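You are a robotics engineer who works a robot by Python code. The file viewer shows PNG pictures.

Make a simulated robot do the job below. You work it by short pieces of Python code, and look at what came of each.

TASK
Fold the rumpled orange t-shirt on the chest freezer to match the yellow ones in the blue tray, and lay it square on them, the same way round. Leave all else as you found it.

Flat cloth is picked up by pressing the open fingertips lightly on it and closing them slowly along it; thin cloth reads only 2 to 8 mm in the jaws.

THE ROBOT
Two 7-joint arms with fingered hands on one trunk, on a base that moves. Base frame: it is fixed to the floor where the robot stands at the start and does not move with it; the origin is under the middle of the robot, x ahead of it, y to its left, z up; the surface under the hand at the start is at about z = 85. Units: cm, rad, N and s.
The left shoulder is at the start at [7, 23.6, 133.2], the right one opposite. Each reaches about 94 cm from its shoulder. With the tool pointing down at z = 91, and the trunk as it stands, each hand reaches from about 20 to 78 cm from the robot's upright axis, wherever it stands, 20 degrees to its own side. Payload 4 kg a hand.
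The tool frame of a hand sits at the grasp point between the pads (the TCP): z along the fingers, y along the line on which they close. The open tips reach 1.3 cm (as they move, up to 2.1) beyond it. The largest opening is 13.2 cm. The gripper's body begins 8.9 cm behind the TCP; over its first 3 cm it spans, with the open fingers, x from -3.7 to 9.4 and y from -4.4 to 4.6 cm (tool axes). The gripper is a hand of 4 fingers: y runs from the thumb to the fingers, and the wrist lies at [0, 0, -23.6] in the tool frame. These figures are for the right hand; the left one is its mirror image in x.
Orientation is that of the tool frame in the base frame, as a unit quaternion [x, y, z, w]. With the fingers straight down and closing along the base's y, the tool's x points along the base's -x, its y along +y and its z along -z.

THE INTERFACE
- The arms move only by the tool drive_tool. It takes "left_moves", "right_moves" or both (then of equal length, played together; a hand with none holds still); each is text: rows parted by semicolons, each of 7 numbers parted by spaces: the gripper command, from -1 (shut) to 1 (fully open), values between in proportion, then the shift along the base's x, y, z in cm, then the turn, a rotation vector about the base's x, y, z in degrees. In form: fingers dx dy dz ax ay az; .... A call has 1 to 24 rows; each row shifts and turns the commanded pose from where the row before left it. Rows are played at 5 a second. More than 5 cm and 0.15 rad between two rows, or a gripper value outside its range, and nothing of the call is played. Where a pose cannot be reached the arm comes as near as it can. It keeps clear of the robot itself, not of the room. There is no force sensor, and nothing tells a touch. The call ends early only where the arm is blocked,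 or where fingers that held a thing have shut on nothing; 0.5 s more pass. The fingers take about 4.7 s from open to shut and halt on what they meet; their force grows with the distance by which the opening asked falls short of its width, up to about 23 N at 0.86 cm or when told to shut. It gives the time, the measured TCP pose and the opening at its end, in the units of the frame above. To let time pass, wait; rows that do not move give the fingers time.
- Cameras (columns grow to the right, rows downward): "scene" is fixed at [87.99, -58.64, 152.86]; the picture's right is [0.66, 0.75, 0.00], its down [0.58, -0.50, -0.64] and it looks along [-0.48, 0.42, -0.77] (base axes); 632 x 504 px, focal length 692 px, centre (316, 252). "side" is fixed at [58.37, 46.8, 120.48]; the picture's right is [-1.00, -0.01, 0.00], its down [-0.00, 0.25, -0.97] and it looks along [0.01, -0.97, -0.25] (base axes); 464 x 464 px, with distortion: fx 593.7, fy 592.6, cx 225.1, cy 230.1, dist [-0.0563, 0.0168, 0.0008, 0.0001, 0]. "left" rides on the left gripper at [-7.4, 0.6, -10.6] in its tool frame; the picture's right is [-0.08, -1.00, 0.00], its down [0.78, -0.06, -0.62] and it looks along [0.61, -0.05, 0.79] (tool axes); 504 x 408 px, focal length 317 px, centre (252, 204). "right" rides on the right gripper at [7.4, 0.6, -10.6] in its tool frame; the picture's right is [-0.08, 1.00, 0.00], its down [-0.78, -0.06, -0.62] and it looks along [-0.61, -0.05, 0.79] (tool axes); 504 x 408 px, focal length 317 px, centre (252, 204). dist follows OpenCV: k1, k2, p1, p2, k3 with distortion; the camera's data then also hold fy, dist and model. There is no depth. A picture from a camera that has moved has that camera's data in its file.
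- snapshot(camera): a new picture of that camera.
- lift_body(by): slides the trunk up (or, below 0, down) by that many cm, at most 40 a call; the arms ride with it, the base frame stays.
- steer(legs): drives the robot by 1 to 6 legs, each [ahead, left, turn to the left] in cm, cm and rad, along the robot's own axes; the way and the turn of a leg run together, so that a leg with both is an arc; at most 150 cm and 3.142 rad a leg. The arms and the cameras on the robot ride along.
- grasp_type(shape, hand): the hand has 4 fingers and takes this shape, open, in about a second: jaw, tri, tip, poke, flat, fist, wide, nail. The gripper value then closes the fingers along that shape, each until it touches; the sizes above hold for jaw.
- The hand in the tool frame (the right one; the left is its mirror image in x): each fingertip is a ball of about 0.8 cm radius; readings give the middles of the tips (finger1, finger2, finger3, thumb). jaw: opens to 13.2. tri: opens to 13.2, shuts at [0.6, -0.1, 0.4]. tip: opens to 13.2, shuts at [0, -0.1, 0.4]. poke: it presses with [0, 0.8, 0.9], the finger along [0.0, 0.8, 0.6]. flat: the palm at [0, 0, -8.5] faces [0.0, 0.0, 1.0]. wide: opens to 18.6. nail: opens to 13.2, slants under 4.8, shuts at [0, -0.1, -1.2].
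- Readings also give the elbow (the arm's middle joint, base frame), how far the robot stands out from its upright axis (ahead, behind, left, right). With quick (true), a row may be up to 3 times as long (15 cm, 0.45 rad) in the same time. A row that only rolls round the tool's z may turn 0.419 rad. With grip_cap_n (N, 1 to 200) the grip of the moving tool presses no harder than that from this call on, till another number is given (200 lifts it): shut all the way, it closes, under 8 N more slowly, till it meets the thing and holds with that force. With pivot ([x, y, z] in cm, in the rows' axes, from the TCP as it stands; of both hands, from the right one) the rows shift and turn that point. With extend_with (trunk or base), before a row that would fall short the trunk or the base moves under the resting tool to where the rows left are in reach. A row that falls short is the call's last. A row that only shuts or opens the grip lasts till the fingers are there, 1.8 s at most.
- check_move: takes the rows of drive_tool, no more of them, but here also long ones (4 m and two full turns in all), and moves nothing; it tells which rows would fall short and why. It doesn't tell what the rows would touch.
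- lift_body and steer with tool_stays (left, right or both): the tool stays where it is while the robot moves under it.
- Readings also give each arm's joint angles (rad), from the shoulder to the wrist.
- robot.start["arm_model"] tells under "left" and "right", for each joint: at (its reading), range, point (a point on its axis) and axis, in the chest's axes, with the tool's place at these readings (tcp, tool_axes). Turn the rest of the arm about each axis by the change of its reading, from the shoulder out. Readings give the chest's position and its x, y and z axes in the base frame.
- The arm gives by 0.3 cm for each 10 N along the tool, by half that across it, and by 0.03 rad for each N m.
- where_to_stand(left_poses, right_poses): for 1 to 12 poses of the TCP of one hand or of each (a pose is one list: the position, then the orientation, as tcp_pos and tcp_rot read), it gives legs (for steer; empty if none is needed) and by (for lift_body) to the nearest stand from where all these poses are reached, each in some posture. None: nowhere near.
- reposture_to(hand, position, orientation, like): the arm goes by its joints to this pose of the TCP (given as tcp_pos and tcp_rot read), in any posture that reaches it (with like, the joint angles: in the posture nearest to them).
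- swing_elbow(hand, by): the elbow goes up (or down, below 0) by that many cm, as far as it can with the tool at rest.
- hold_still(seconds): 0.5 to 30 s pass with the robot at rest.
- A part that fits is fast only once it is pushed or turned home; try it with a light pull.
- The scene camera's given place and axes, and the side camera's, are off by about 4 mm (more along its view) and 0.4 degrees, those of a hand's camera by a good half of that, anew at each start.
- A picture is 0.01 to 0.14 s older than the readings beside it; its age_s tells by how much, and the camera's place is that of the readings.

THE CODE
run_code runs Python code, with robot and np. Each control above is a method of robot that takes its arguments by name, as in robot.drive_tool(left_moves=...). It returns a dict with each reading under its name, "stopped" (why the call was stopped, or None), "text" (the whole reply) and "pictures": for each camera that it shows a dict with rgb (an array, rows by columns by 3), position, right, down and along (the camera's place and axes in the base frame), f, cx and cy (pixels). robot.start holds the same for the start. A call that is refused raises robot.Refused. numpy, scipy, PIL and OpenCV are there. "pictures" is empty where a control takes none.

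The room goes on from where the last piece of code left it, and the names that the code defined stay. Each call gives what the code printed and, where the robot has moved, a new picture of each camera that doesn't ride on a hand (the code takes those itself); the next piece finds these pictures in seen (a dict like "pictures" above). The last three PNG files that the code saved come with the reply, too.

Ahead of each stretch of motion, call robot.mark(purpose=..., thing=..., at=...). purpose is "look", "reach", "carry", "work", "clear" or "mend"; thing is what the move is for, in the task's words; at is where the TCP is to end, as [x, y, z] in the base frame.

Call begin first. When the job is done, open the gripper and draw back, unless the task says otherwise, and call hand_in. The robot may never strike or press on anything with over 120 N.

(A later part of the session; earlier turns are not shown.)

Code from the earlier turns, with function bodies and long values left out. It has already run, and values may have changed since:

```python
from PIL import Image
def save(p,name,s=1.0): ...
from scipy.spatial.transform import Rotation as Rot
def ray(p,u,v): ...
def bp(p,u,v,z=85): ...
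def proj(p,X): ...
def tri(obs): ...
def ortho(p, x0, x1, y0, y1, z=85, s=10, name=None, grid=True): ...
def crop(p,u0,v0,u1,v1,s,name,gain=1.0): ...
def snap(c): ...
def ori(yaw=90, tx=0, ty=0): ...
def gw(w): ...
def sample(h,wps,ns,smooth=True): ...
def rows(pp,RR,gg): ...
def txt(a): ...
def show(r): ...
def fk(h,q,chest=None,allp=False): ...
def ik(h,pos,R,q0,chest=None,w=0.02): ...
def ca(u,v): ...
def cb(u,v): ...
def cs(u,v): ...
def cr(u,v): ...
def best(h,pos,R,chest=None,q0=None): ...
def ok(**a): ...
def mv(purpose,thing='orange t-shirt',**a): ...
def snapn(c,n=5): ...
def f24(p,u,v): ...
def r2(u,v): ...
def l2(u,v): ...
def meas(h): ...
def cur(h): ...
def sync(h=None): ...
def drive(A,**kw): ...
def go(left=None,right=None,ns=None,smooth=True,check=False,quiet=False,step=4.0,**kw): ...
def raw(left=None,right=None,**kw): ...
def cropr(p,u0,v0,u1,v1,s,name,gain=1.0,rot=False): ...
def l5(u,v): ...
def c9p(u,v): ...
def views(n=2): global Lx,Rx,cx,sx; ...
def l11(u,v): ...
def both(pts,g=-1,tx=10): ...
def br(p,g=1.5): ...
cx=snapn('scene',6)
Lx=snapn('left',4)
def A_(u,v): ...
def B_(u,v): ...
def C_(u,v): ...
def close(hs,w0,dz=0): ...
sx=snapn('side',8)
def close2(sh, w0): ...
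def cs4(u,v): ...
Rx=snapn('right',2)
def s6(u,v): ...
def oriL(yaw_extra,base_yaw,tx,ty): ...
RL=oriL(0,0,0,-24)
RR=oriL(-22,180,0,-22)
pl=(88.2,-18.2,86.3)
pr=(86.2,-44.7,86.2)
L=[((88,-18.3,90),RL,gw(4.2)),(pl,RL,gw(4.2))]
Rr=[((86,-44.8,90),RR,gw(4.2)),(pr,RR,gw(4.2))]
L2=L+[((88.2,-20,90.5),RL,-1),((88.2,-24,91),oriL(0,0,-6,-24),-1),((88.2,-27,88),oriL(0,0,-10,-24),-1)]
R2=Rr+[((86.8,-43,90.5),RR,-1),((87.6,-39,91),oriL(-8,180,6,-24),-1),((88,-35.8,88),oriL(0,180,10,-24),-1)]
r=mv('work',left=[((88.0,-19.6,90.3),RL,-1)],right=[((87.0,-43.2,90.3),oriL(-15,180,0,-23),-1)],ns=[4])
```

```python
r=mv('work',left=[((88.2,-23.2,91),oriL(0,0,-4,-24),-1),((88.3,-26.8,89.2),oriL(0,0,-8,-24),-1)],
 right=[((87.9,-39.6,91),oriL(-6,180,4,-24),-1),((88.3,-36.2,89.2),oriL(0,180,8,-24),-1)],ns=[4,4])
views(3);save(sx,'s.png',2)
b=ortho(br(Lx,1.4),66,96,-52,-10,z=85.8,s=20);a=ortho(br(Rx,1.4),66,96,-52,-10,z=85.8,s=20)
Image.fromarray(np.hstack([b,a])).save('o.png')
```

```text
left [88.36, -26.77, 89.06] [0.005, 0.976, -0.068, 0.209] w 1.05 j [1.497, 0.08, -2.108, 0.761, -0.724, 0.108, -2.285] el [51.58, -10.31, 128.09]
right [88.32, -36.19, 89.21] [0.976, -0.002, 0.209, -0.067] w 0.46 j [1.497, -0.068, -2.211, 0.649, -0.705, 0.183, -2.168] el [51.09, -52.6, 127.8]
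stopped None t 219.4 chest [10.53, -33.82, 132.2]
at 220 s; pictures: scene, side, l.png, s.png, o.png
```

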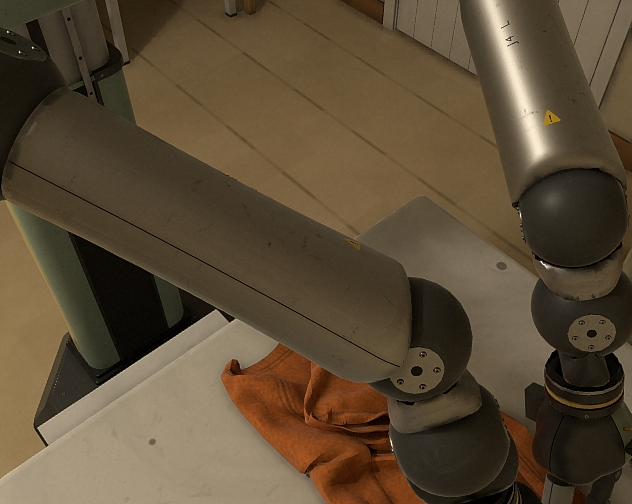

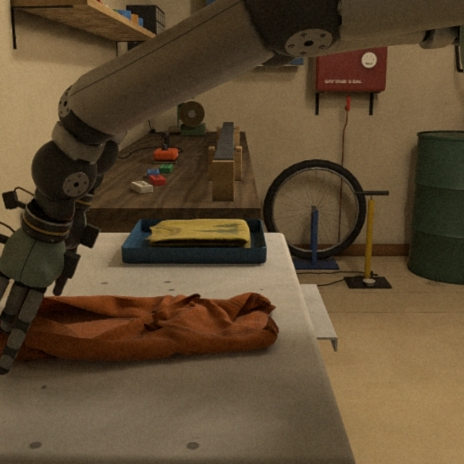

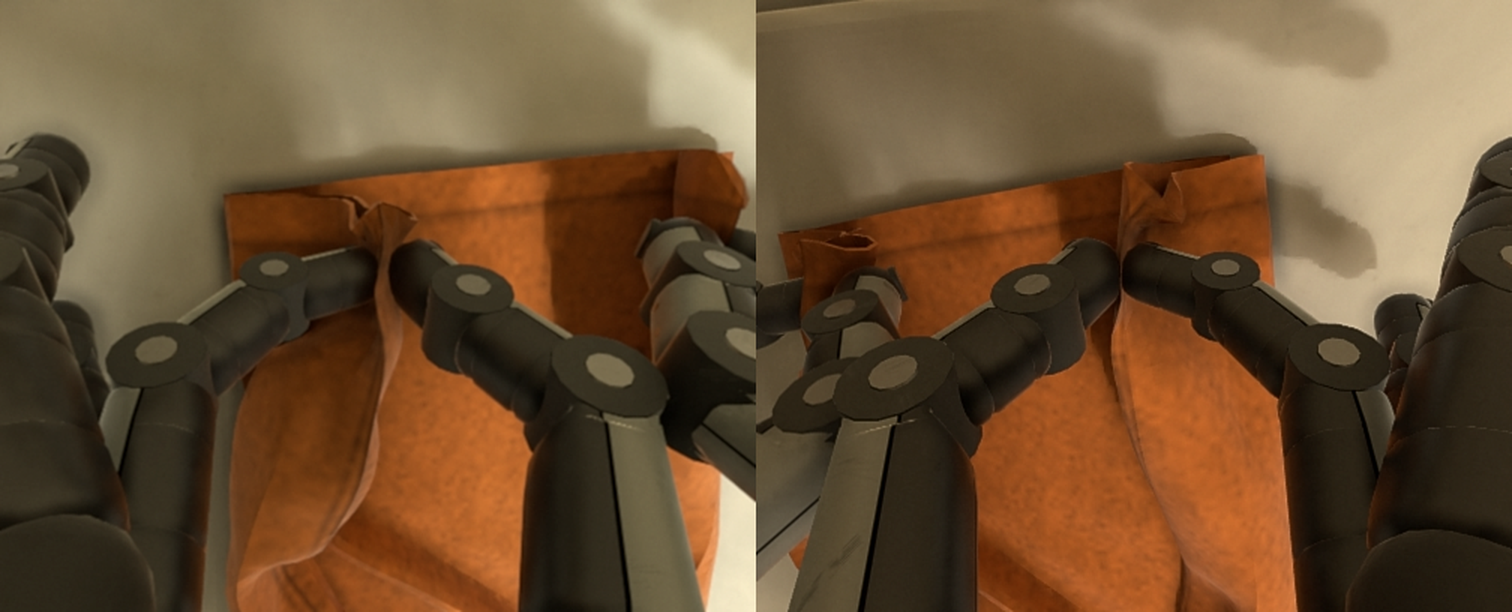

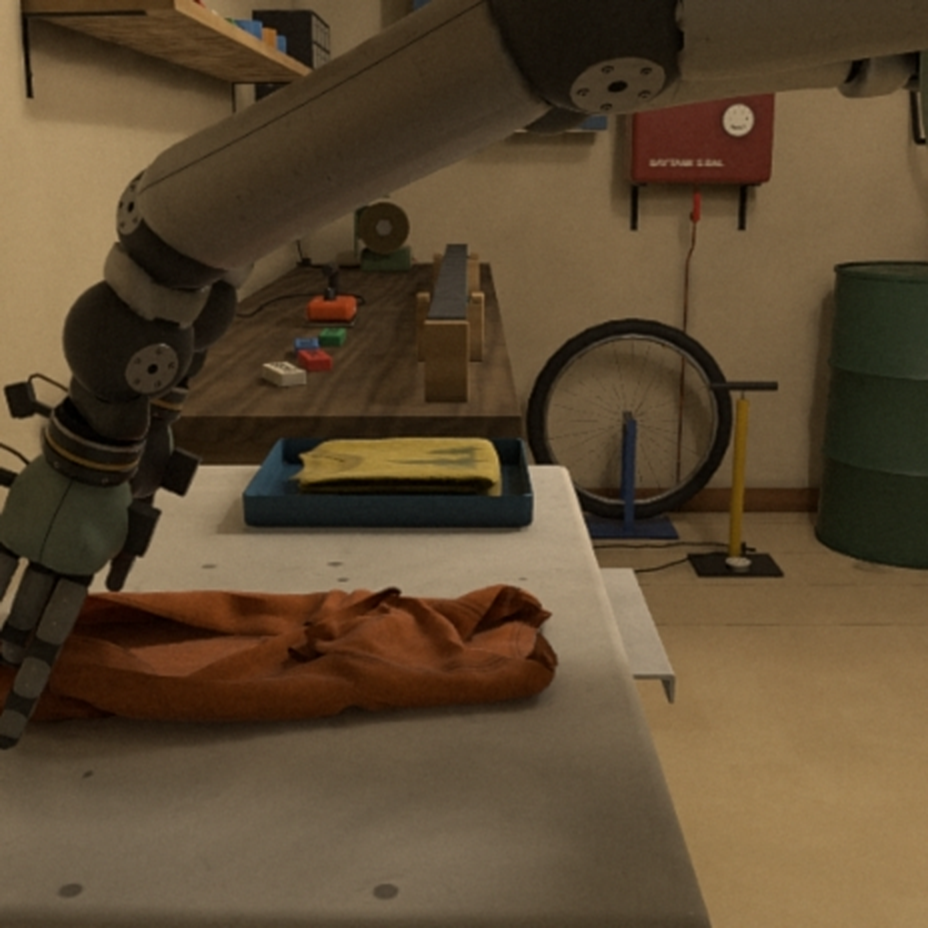

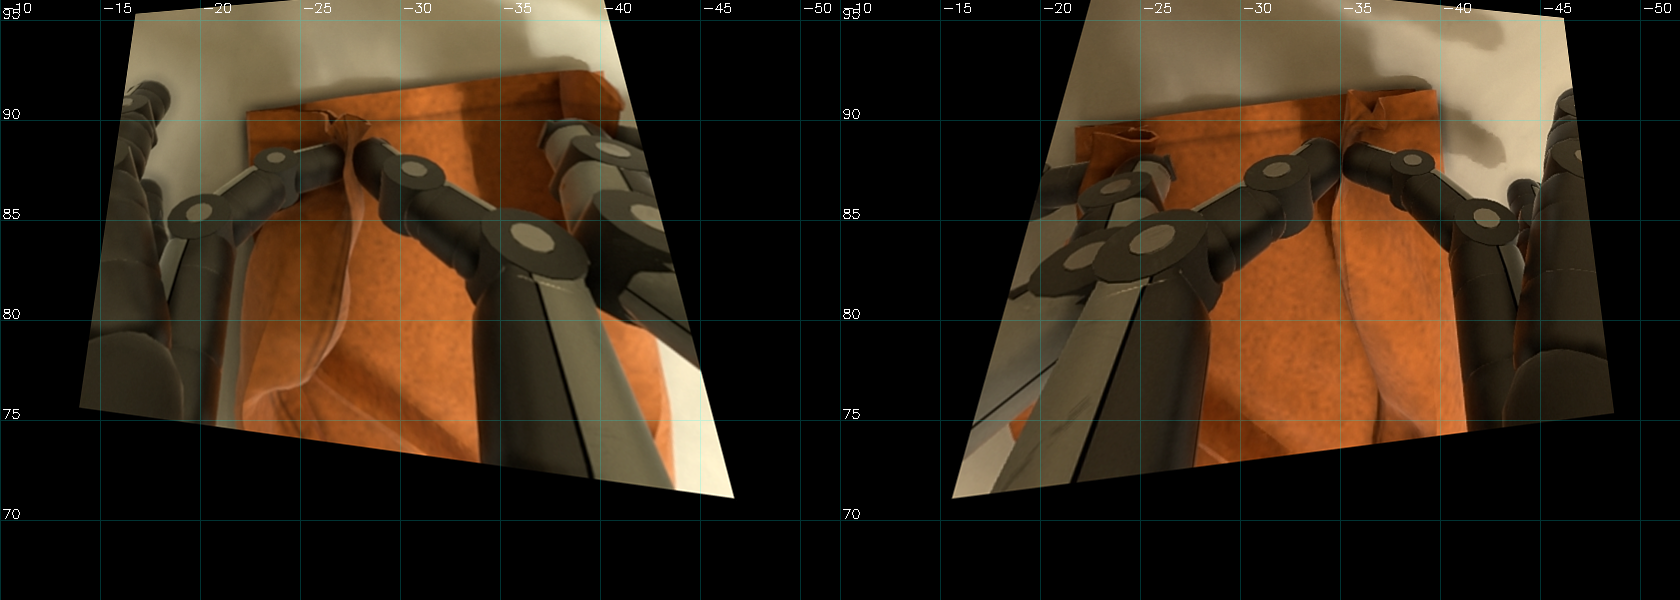

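```python
r=mv('work',left=[((88.4,-27.3,88.4),oriL(0,0,-7,-24),-1)],right=[((88.4,-35.9,88.4),oriL(0,180,7,-24),-1)],ns=[2])
r=raw(left=[[gw(1.9),0,0,0,0,0,0],[gw(2.7),0,-0.2,0,0,0,0]],right=[[gw(1.7),0,0,0,0,0,0],[gw(2.6),0,0.2,0,0,0,0]])
r=mv('clear',left=[((88.0,-27.8,91),oriL(0,0,-11,-24),gw(2.7)),((83,-24,99),oriL(0,0,-8,-18),gw(4.2))],right=[((88,-35.4,91),oriL(0,180,11,-24),gw(2.6)),((83,-40,99),oriL(0,180,8,-18),gw(4.2))],ns=[3,4])
views(3);save(sx,'s.png',2)
b=ortho(br(Lx,1.4),48,96,-52,-10,z=85.8,s=20);a=ortho(br(Rx,1.4),48,96,-52,-10,z=85.8,s=20)
Image.fromarray(np.hstack([b,a])).save('o.png')
```

```text
left [88.44, -27.03, 88.23] [0.003, 0.976, -0.062, 0.209] w 0.79 j [1.477, 0.049, -2.121, 0.71, -0.723, 0.115, -2.286] el [51.4, -11.4, 127.29]
right [88.61, -36.18, 88.62] [0.975, -0.002, 0.212, -0.061] w 0.43 j [1.471, -0.105, -2.234, 0.578, -0.702, 0.206, -2.176] el [50.79, -51.41, 126.91]
stopped None t 223.0 chest [10.51, -33.88, 132.19]
left [88.32, -26.94, 87.84] [0.005, 0.976, -0.062, 0.211] w 2.9 j [1.473, 0.056, -2.121, 0.724, -0.716, 0.105, -2.288] el [51.4, -11.11, 127.21]
right [88.88, -36.23, 88.71] [0.976, -0.006, 0.21, -0.065] w 2.9 j [1.468, -0.11, -2.236, 0.555, -0.703, 0.225, -2.176] el [50.71, -51.3, 126.79]
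stopped None t 224.5 chest [10.56, -33.85, 132.19]
left [82.93, -24.09, 98.95] [0.003, 0.985, -0.068, 0.158] w 4.08 j [1.728, 0.291, -2.023, 1.171, -0.941, 0.117, -2.187] el [50.78, -3.09, 136.19]
right [82.99, -40.0, 99.07] [0.985, 0.001, 0.157, -0.065] w 4.19 j [1.759, 0.178, -2.105, 1.126, -0.897, 0.176, -2.093] el [51.2, -61.0, 137.19]
stopped None t 227.1 chest [10.55, -33.84, 132.19]
at 227 s; pictures: scene, side, l.png, s.png, o.png
```

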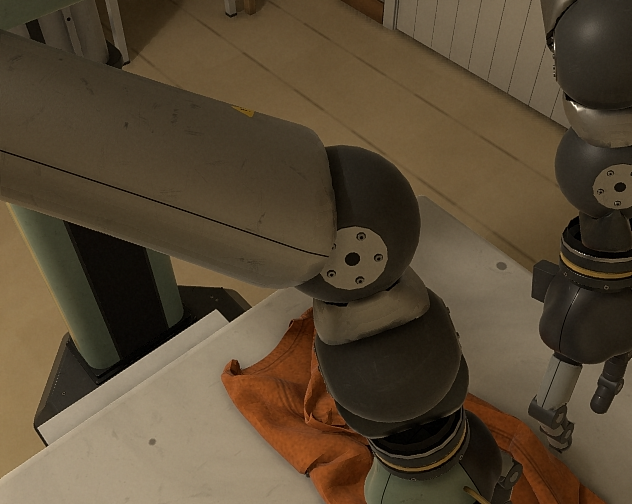

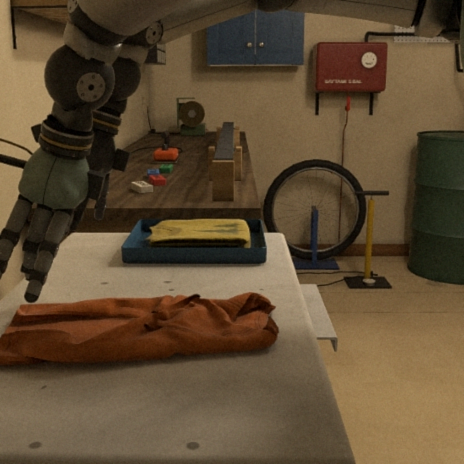

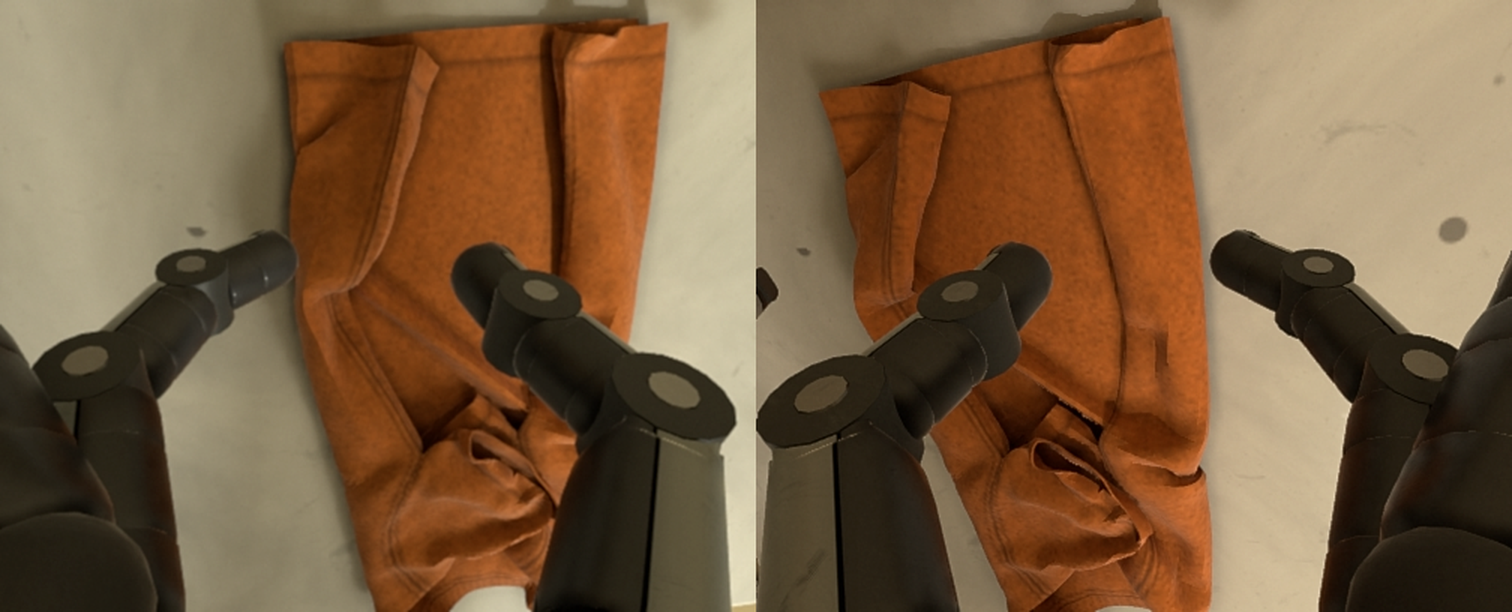

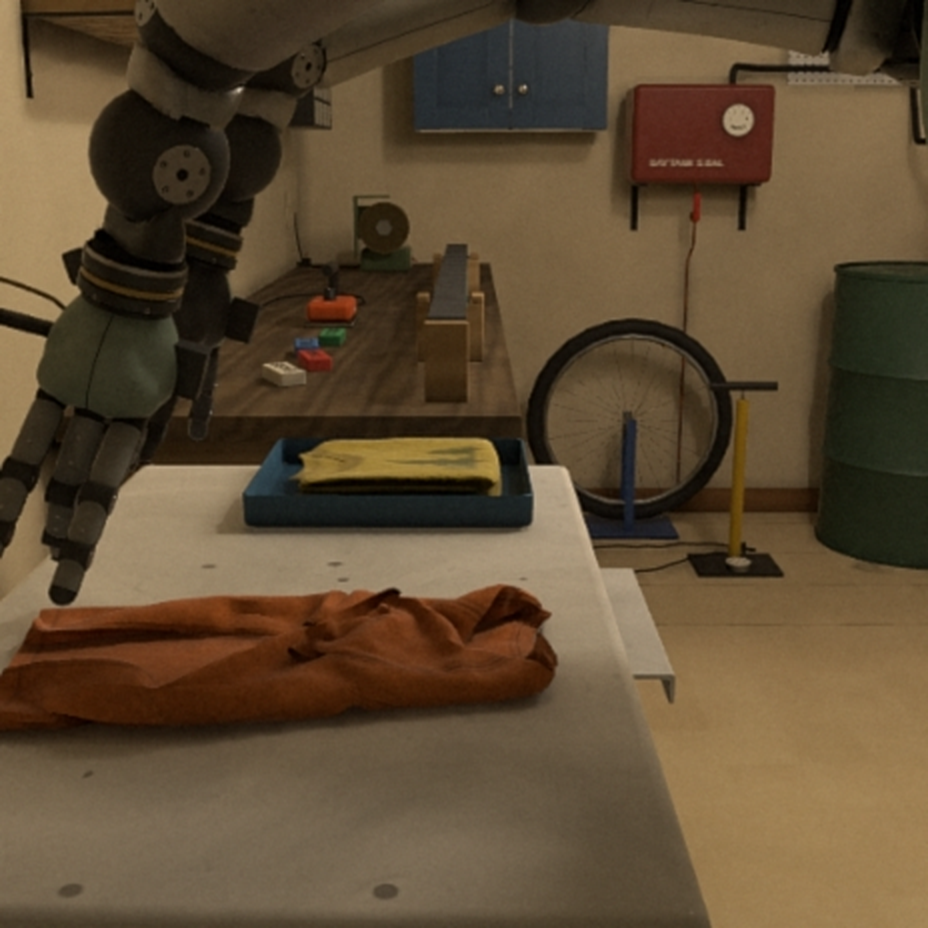

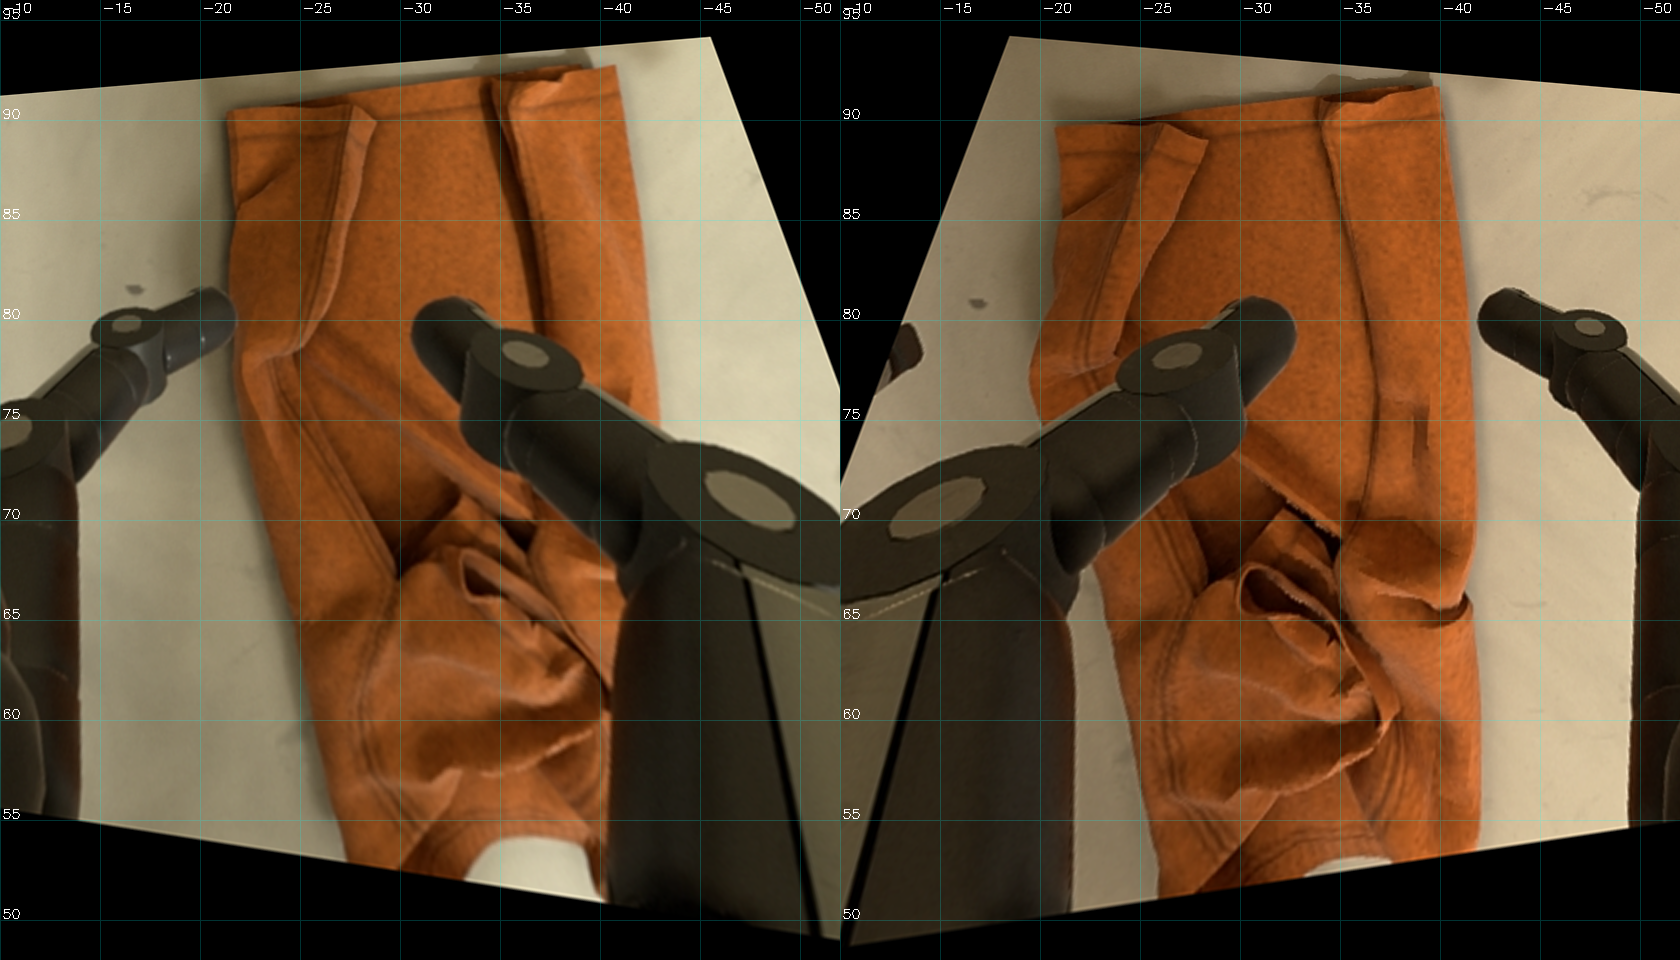

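```python
L1,R1=Lx,Rx
a=np.array(Image.fromarray(np.clip(Lx['rgb'][10:330,170:330]*1.5,0,255).astype(np.uint8)).resize((640,1280),Image.LANCZOS))
b=np.array(Image.fromarray(np.clip(Rx['rgb'][30:350,30:190]*1.5,0,255).astype(np.uint8)).resize((640,1280),Image.LANCZOS))
Image.fromarray(np.hstack([a,b])).save('l.png')
def f15(p,u,v): return (p,(u%756)/1.5,v/1.5)
for nm,a,b in [('kink',(347,290),(913,291)),('hem corner L',(286,43),(820,91)),('flap tip',(438,66),(950,97)),('hem R',(667,23),(1168,17)),('armpit',(421,452),(1003,455)),('cuff',(470,440),(1035,450))]:
    print(nm,tri([f15(Lx,*a),f15(Rx,*b)]))
```

```text
kink (array([ 78.59, -24.48,  86.76]), [0.05, 0.05])
hem corner L (array([ 89.96, -21.45,  86.58]), [0.35, 0.35])
flap tip (array([ 89.38, -28.64,  86.39]), [0.49, 0.49])
hem R (array([ 91.98, -39.96,  86.78]), [0.5, 0.5])
armpit (array([ 68.41, -29.14,  87.99]), [0.27, 0.27])
cuff (array([ 69.74, -31.77,  88.96]), [0.32, 0.32])
at 227 s; pictures: l.png
```

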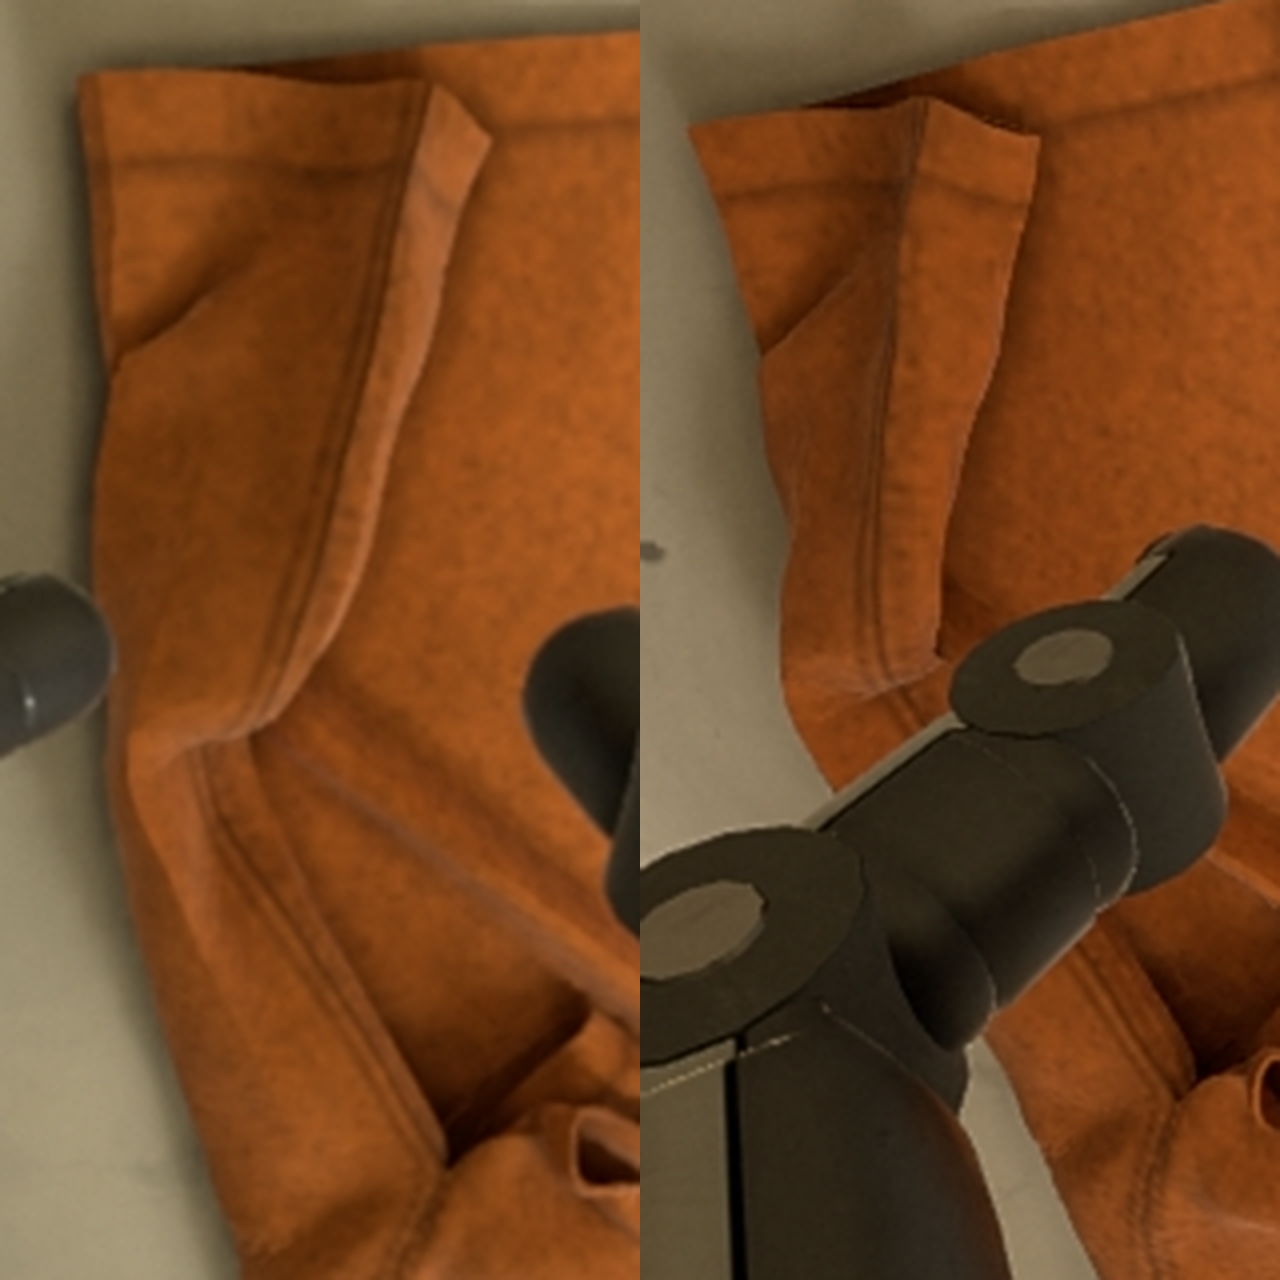

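```python
r=mv('reach',left=[((80,-23.6,93),ori(0,0,-12),gw(4.2)),((78.8,-23.5,88.2),ori(0,0,-10),gw(4.2))],
  right=[((72,-43,99),ori(150,5,-8),gw(4.6)),((60,-45,98),ori(115,5,0),gw(4.6))],ns=[5,5])
views(3);save(sx,'s.png',2)
```

```text
left [78.73, -23.66, 88.13] [0.003, 0.996, 0.001, 0.089] w 4.08 j [1.573, 0.143, -2.119, 1.007, -0.986, 0.133, -2.189] el [51.69, -8.08, 130.73]
right [60.04, -45.04, 98.03] [0.844, -0.535, -0.024, -0.034] w 4.54 j [1.735, 0.532, -1.881, 1.845, -1.236, 0.096, -0.707] el [47.98, -72.49, 136.49]
stopped None t 230.3 chest [10.5, -33.92, 132.23]
at 230 s; pictures: scene, side, l.png, s.png
```

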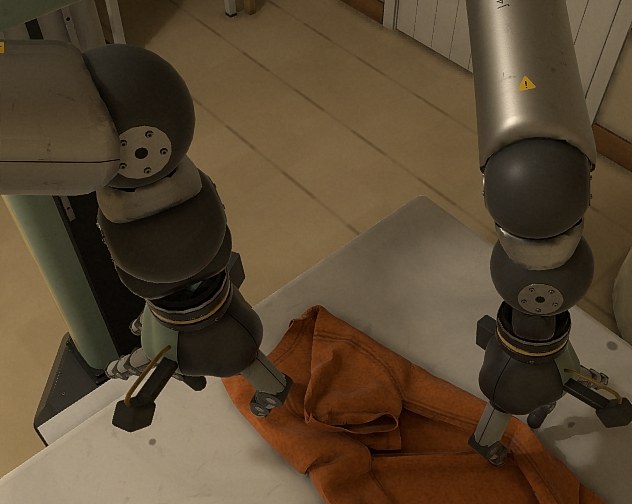

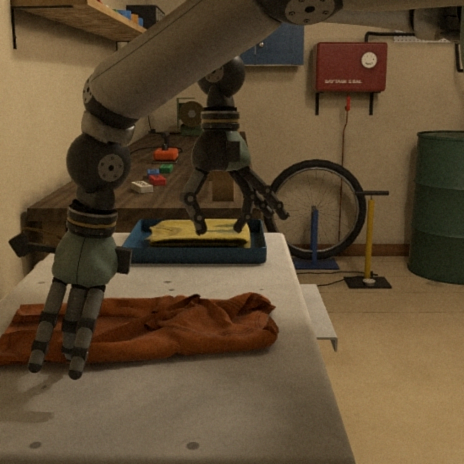

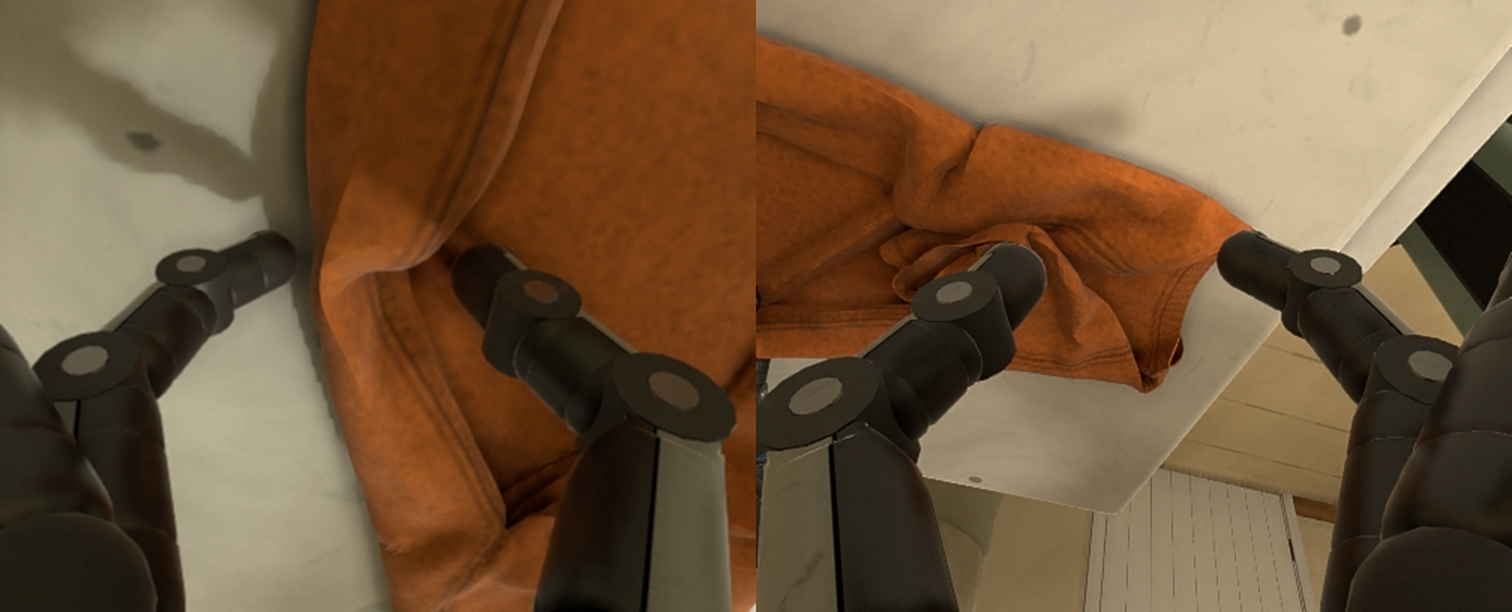

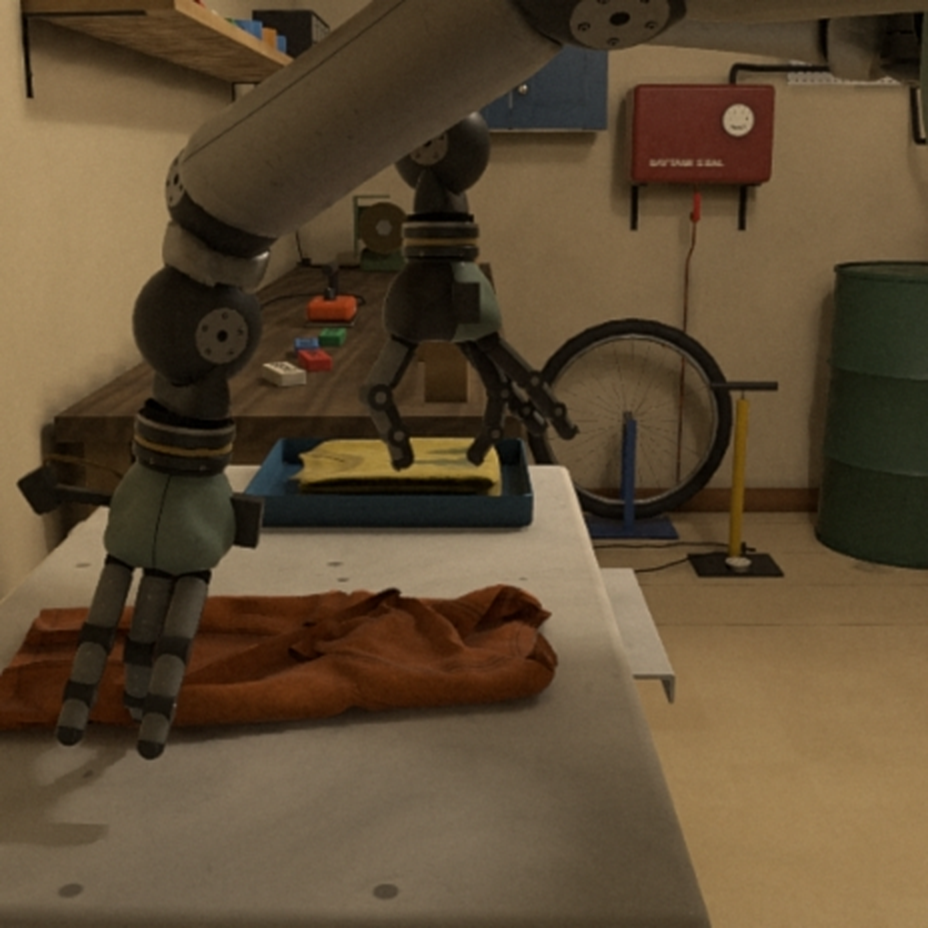

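```python
Rs1=Rx
robot.mark(purpose='work',thing='orange t-shirt',at=[78.8,-27.6,88.4])
r=raw(left=[[gw(3.3),0,-0.4,0,0,0,0],[gw(2.4),0,-0.4,0.1,0,0,0],[gw(1.5),0,-0.3,0.1,0,0,0],[-1,0,0,0,0,0,0]])
r=mv('work',left=[((78.7,-26,89.4),ori(0,0,-10),-1),((78.6,-27.8,88.6),ori(0,0,-10),-1)],ns=[2,3])
views(3);save(sx,'s.png',2)
ortho(br(Lx,1.4),60,96,-52,-10,z=85.8,s=20,name='o.png')
```

```text
left [78.79, -24.59, 88.37] [0.003, 0.996, 0.001, 0.089] w 1.17 j [1.573, 0.12, -2.117, 0.991, -0.993, 0.14, -2.183] el [51.68, -8.9, 130.7]
right [60.05, -45.04, 98.04] [0.844, -0.534, -0.024, -0.034] w 4.54 j [1.735, 0.532, -1.881, 1.845, -1.236, 0.098, -0.707] el [47.98, -72.49, 136.49]
stopped None t 232.9 chest [10.49, -33.92, 132.23]
left [78.55, -27.88, 88.46] [0.003, 0.996, 0.001, 0.089] w 1.17 j [1.562, 0.044, -2.11, 0.935, -1.012, 0.15, -2.157] el [51.68, -11.59, 130.28]
right [60.06, -45.09, 98.04] [0.844, -0.534, -0.024, -0.034] w 4.54 j [1.735, 0.531, -1.881, 1.845, -1.236, 0.098, -0.707] el [47.98, -72.49, 136.49]
stopped None t 234.3 chest [10.46, -33.98, 132.24]
at 235 s; pictures: scene, side, l.png, s.png, o.png
```

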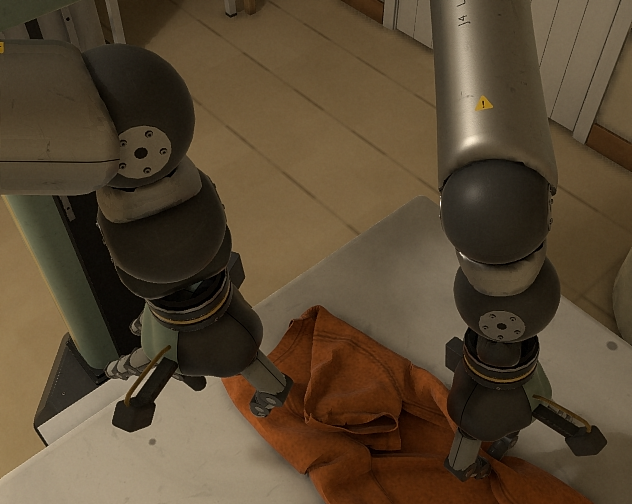

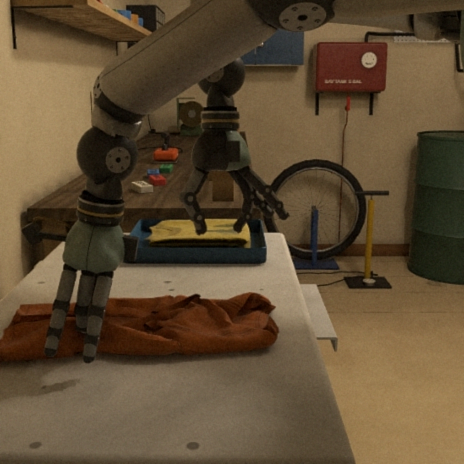

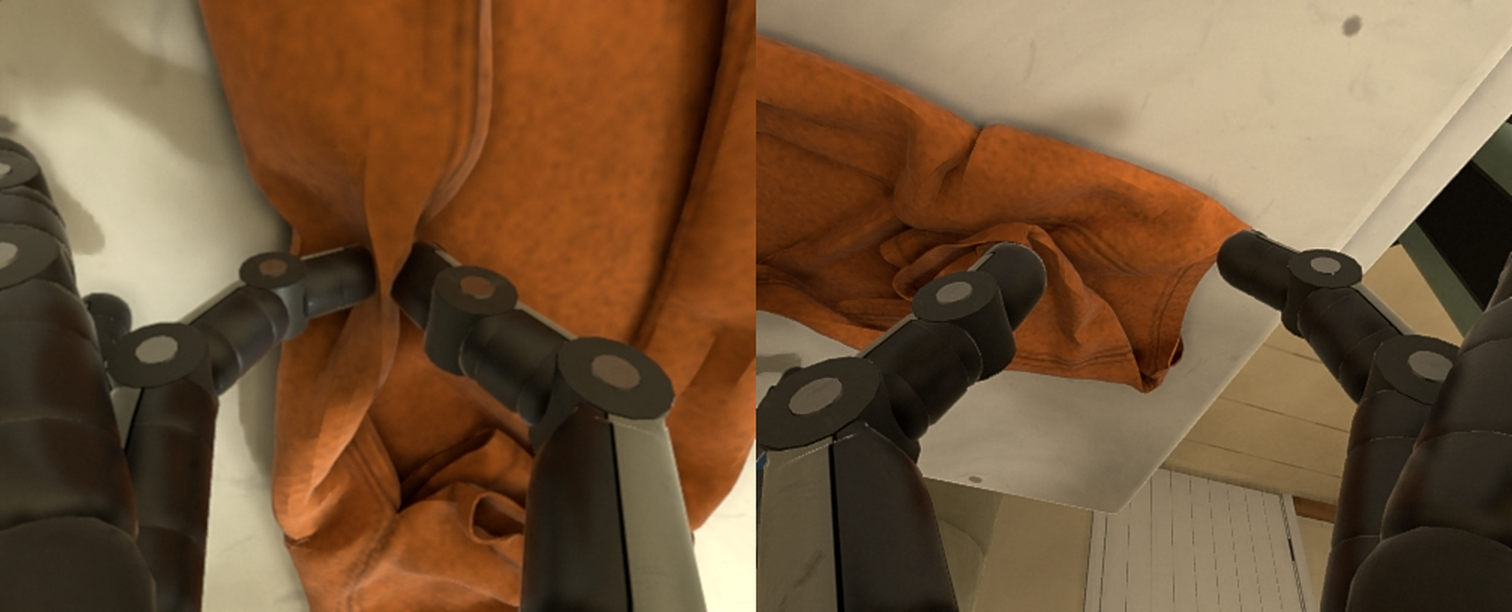

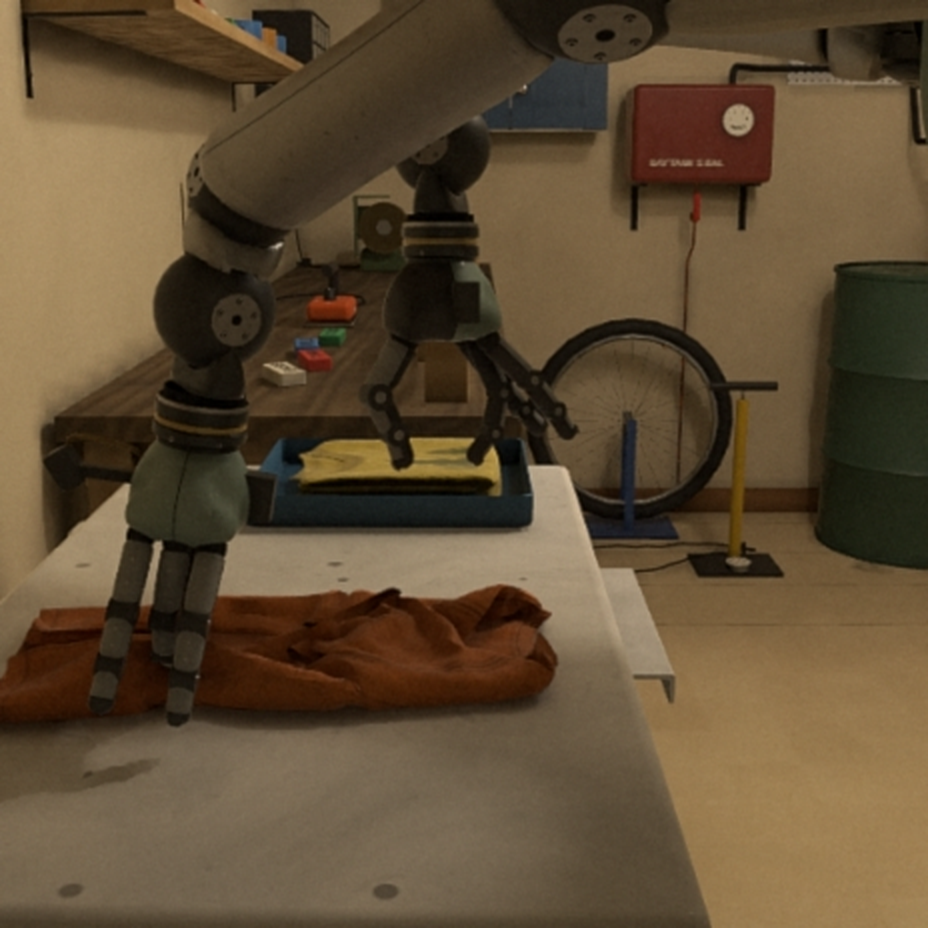

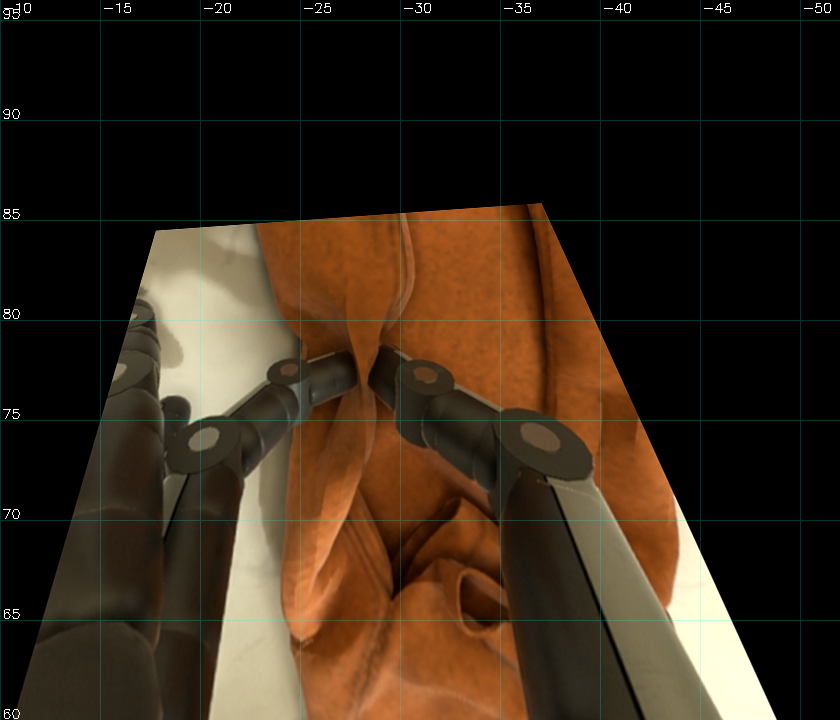

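```python
robot.mark(purpose='clear',thing='orange t-shirt',at=[78,-28,93])
r=raw(left=[[gw(2.2),0,0,0,0,0,0],[gw(3.2),0,0,0.2,0,0,0]])
r=mv('reach',left=[((77.5,-27.8,93.5),ori(5,0,-10),gw(3.6)),((64,-25,98),ori(40,-3,-3),gw(4.4)),((54,-27.5,94.5),ori(72,-6,0),gw(4.6))],
  right=[((60,-45,98),ori(115,5,0),gw(4.6)),((57,-44,97),ori(112,5,0),gw(4.6)),((54,-42.5,94.5),ori(108,6,0),gw(4.6))],ns=[3,5,5])
views(3);save(cx,'c.png',2)
b=ortho(br(Lx,1.4),44,80,-52,-16,z=86.5,s=22);a=ortho(br(Rx,1.4),44,80,-52,-16,z=86.5,s=22)
Image.fromarray(np.hstack([b,a])).save('o.png')
```

```text
left [78.58, -27.79, 88.72] [0.003, 0.996, 0.0, 0.09] w 2.98 j [1.566, 0.049, -2.108, 0.942, -1.014, 0.148, -2.157] el [51.71, -11.4, 130.51]
right [60.04, -45.06, 98.05] [0.844, -0.534, -0.024, -0.034] w 4.54 j [1.735, 0.532, -1.881, 1.845, -1.236, 0.098, -0.707] el [47.98, -72.49, 136.49]
stopped None t 236.3 chest [10.44, -33.94, 132.24]
left [53.9, -27.42, 94.41] [-0.584, 0.81, -0.042, -0.031] w 4.38 j [1.618, 0.476, -1.841, 1.986, -1.222, -0.058, -0.398] el [49.19, 2.8, 132.9]
right [53.98, -42.43, 94.5] [0.808, -0.587, -0.032, -0.039] w 4.54 j [1.644, 0.522, -1.873, 2.004, -1.204, -0.038, -0.428] el [48.4, -72.21, 133.6]
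stopped None t 239.4 chest [10.38, -33.87, 132.19]
at 239 s; pictures: scene, side, l.png, c.png, o.png
```

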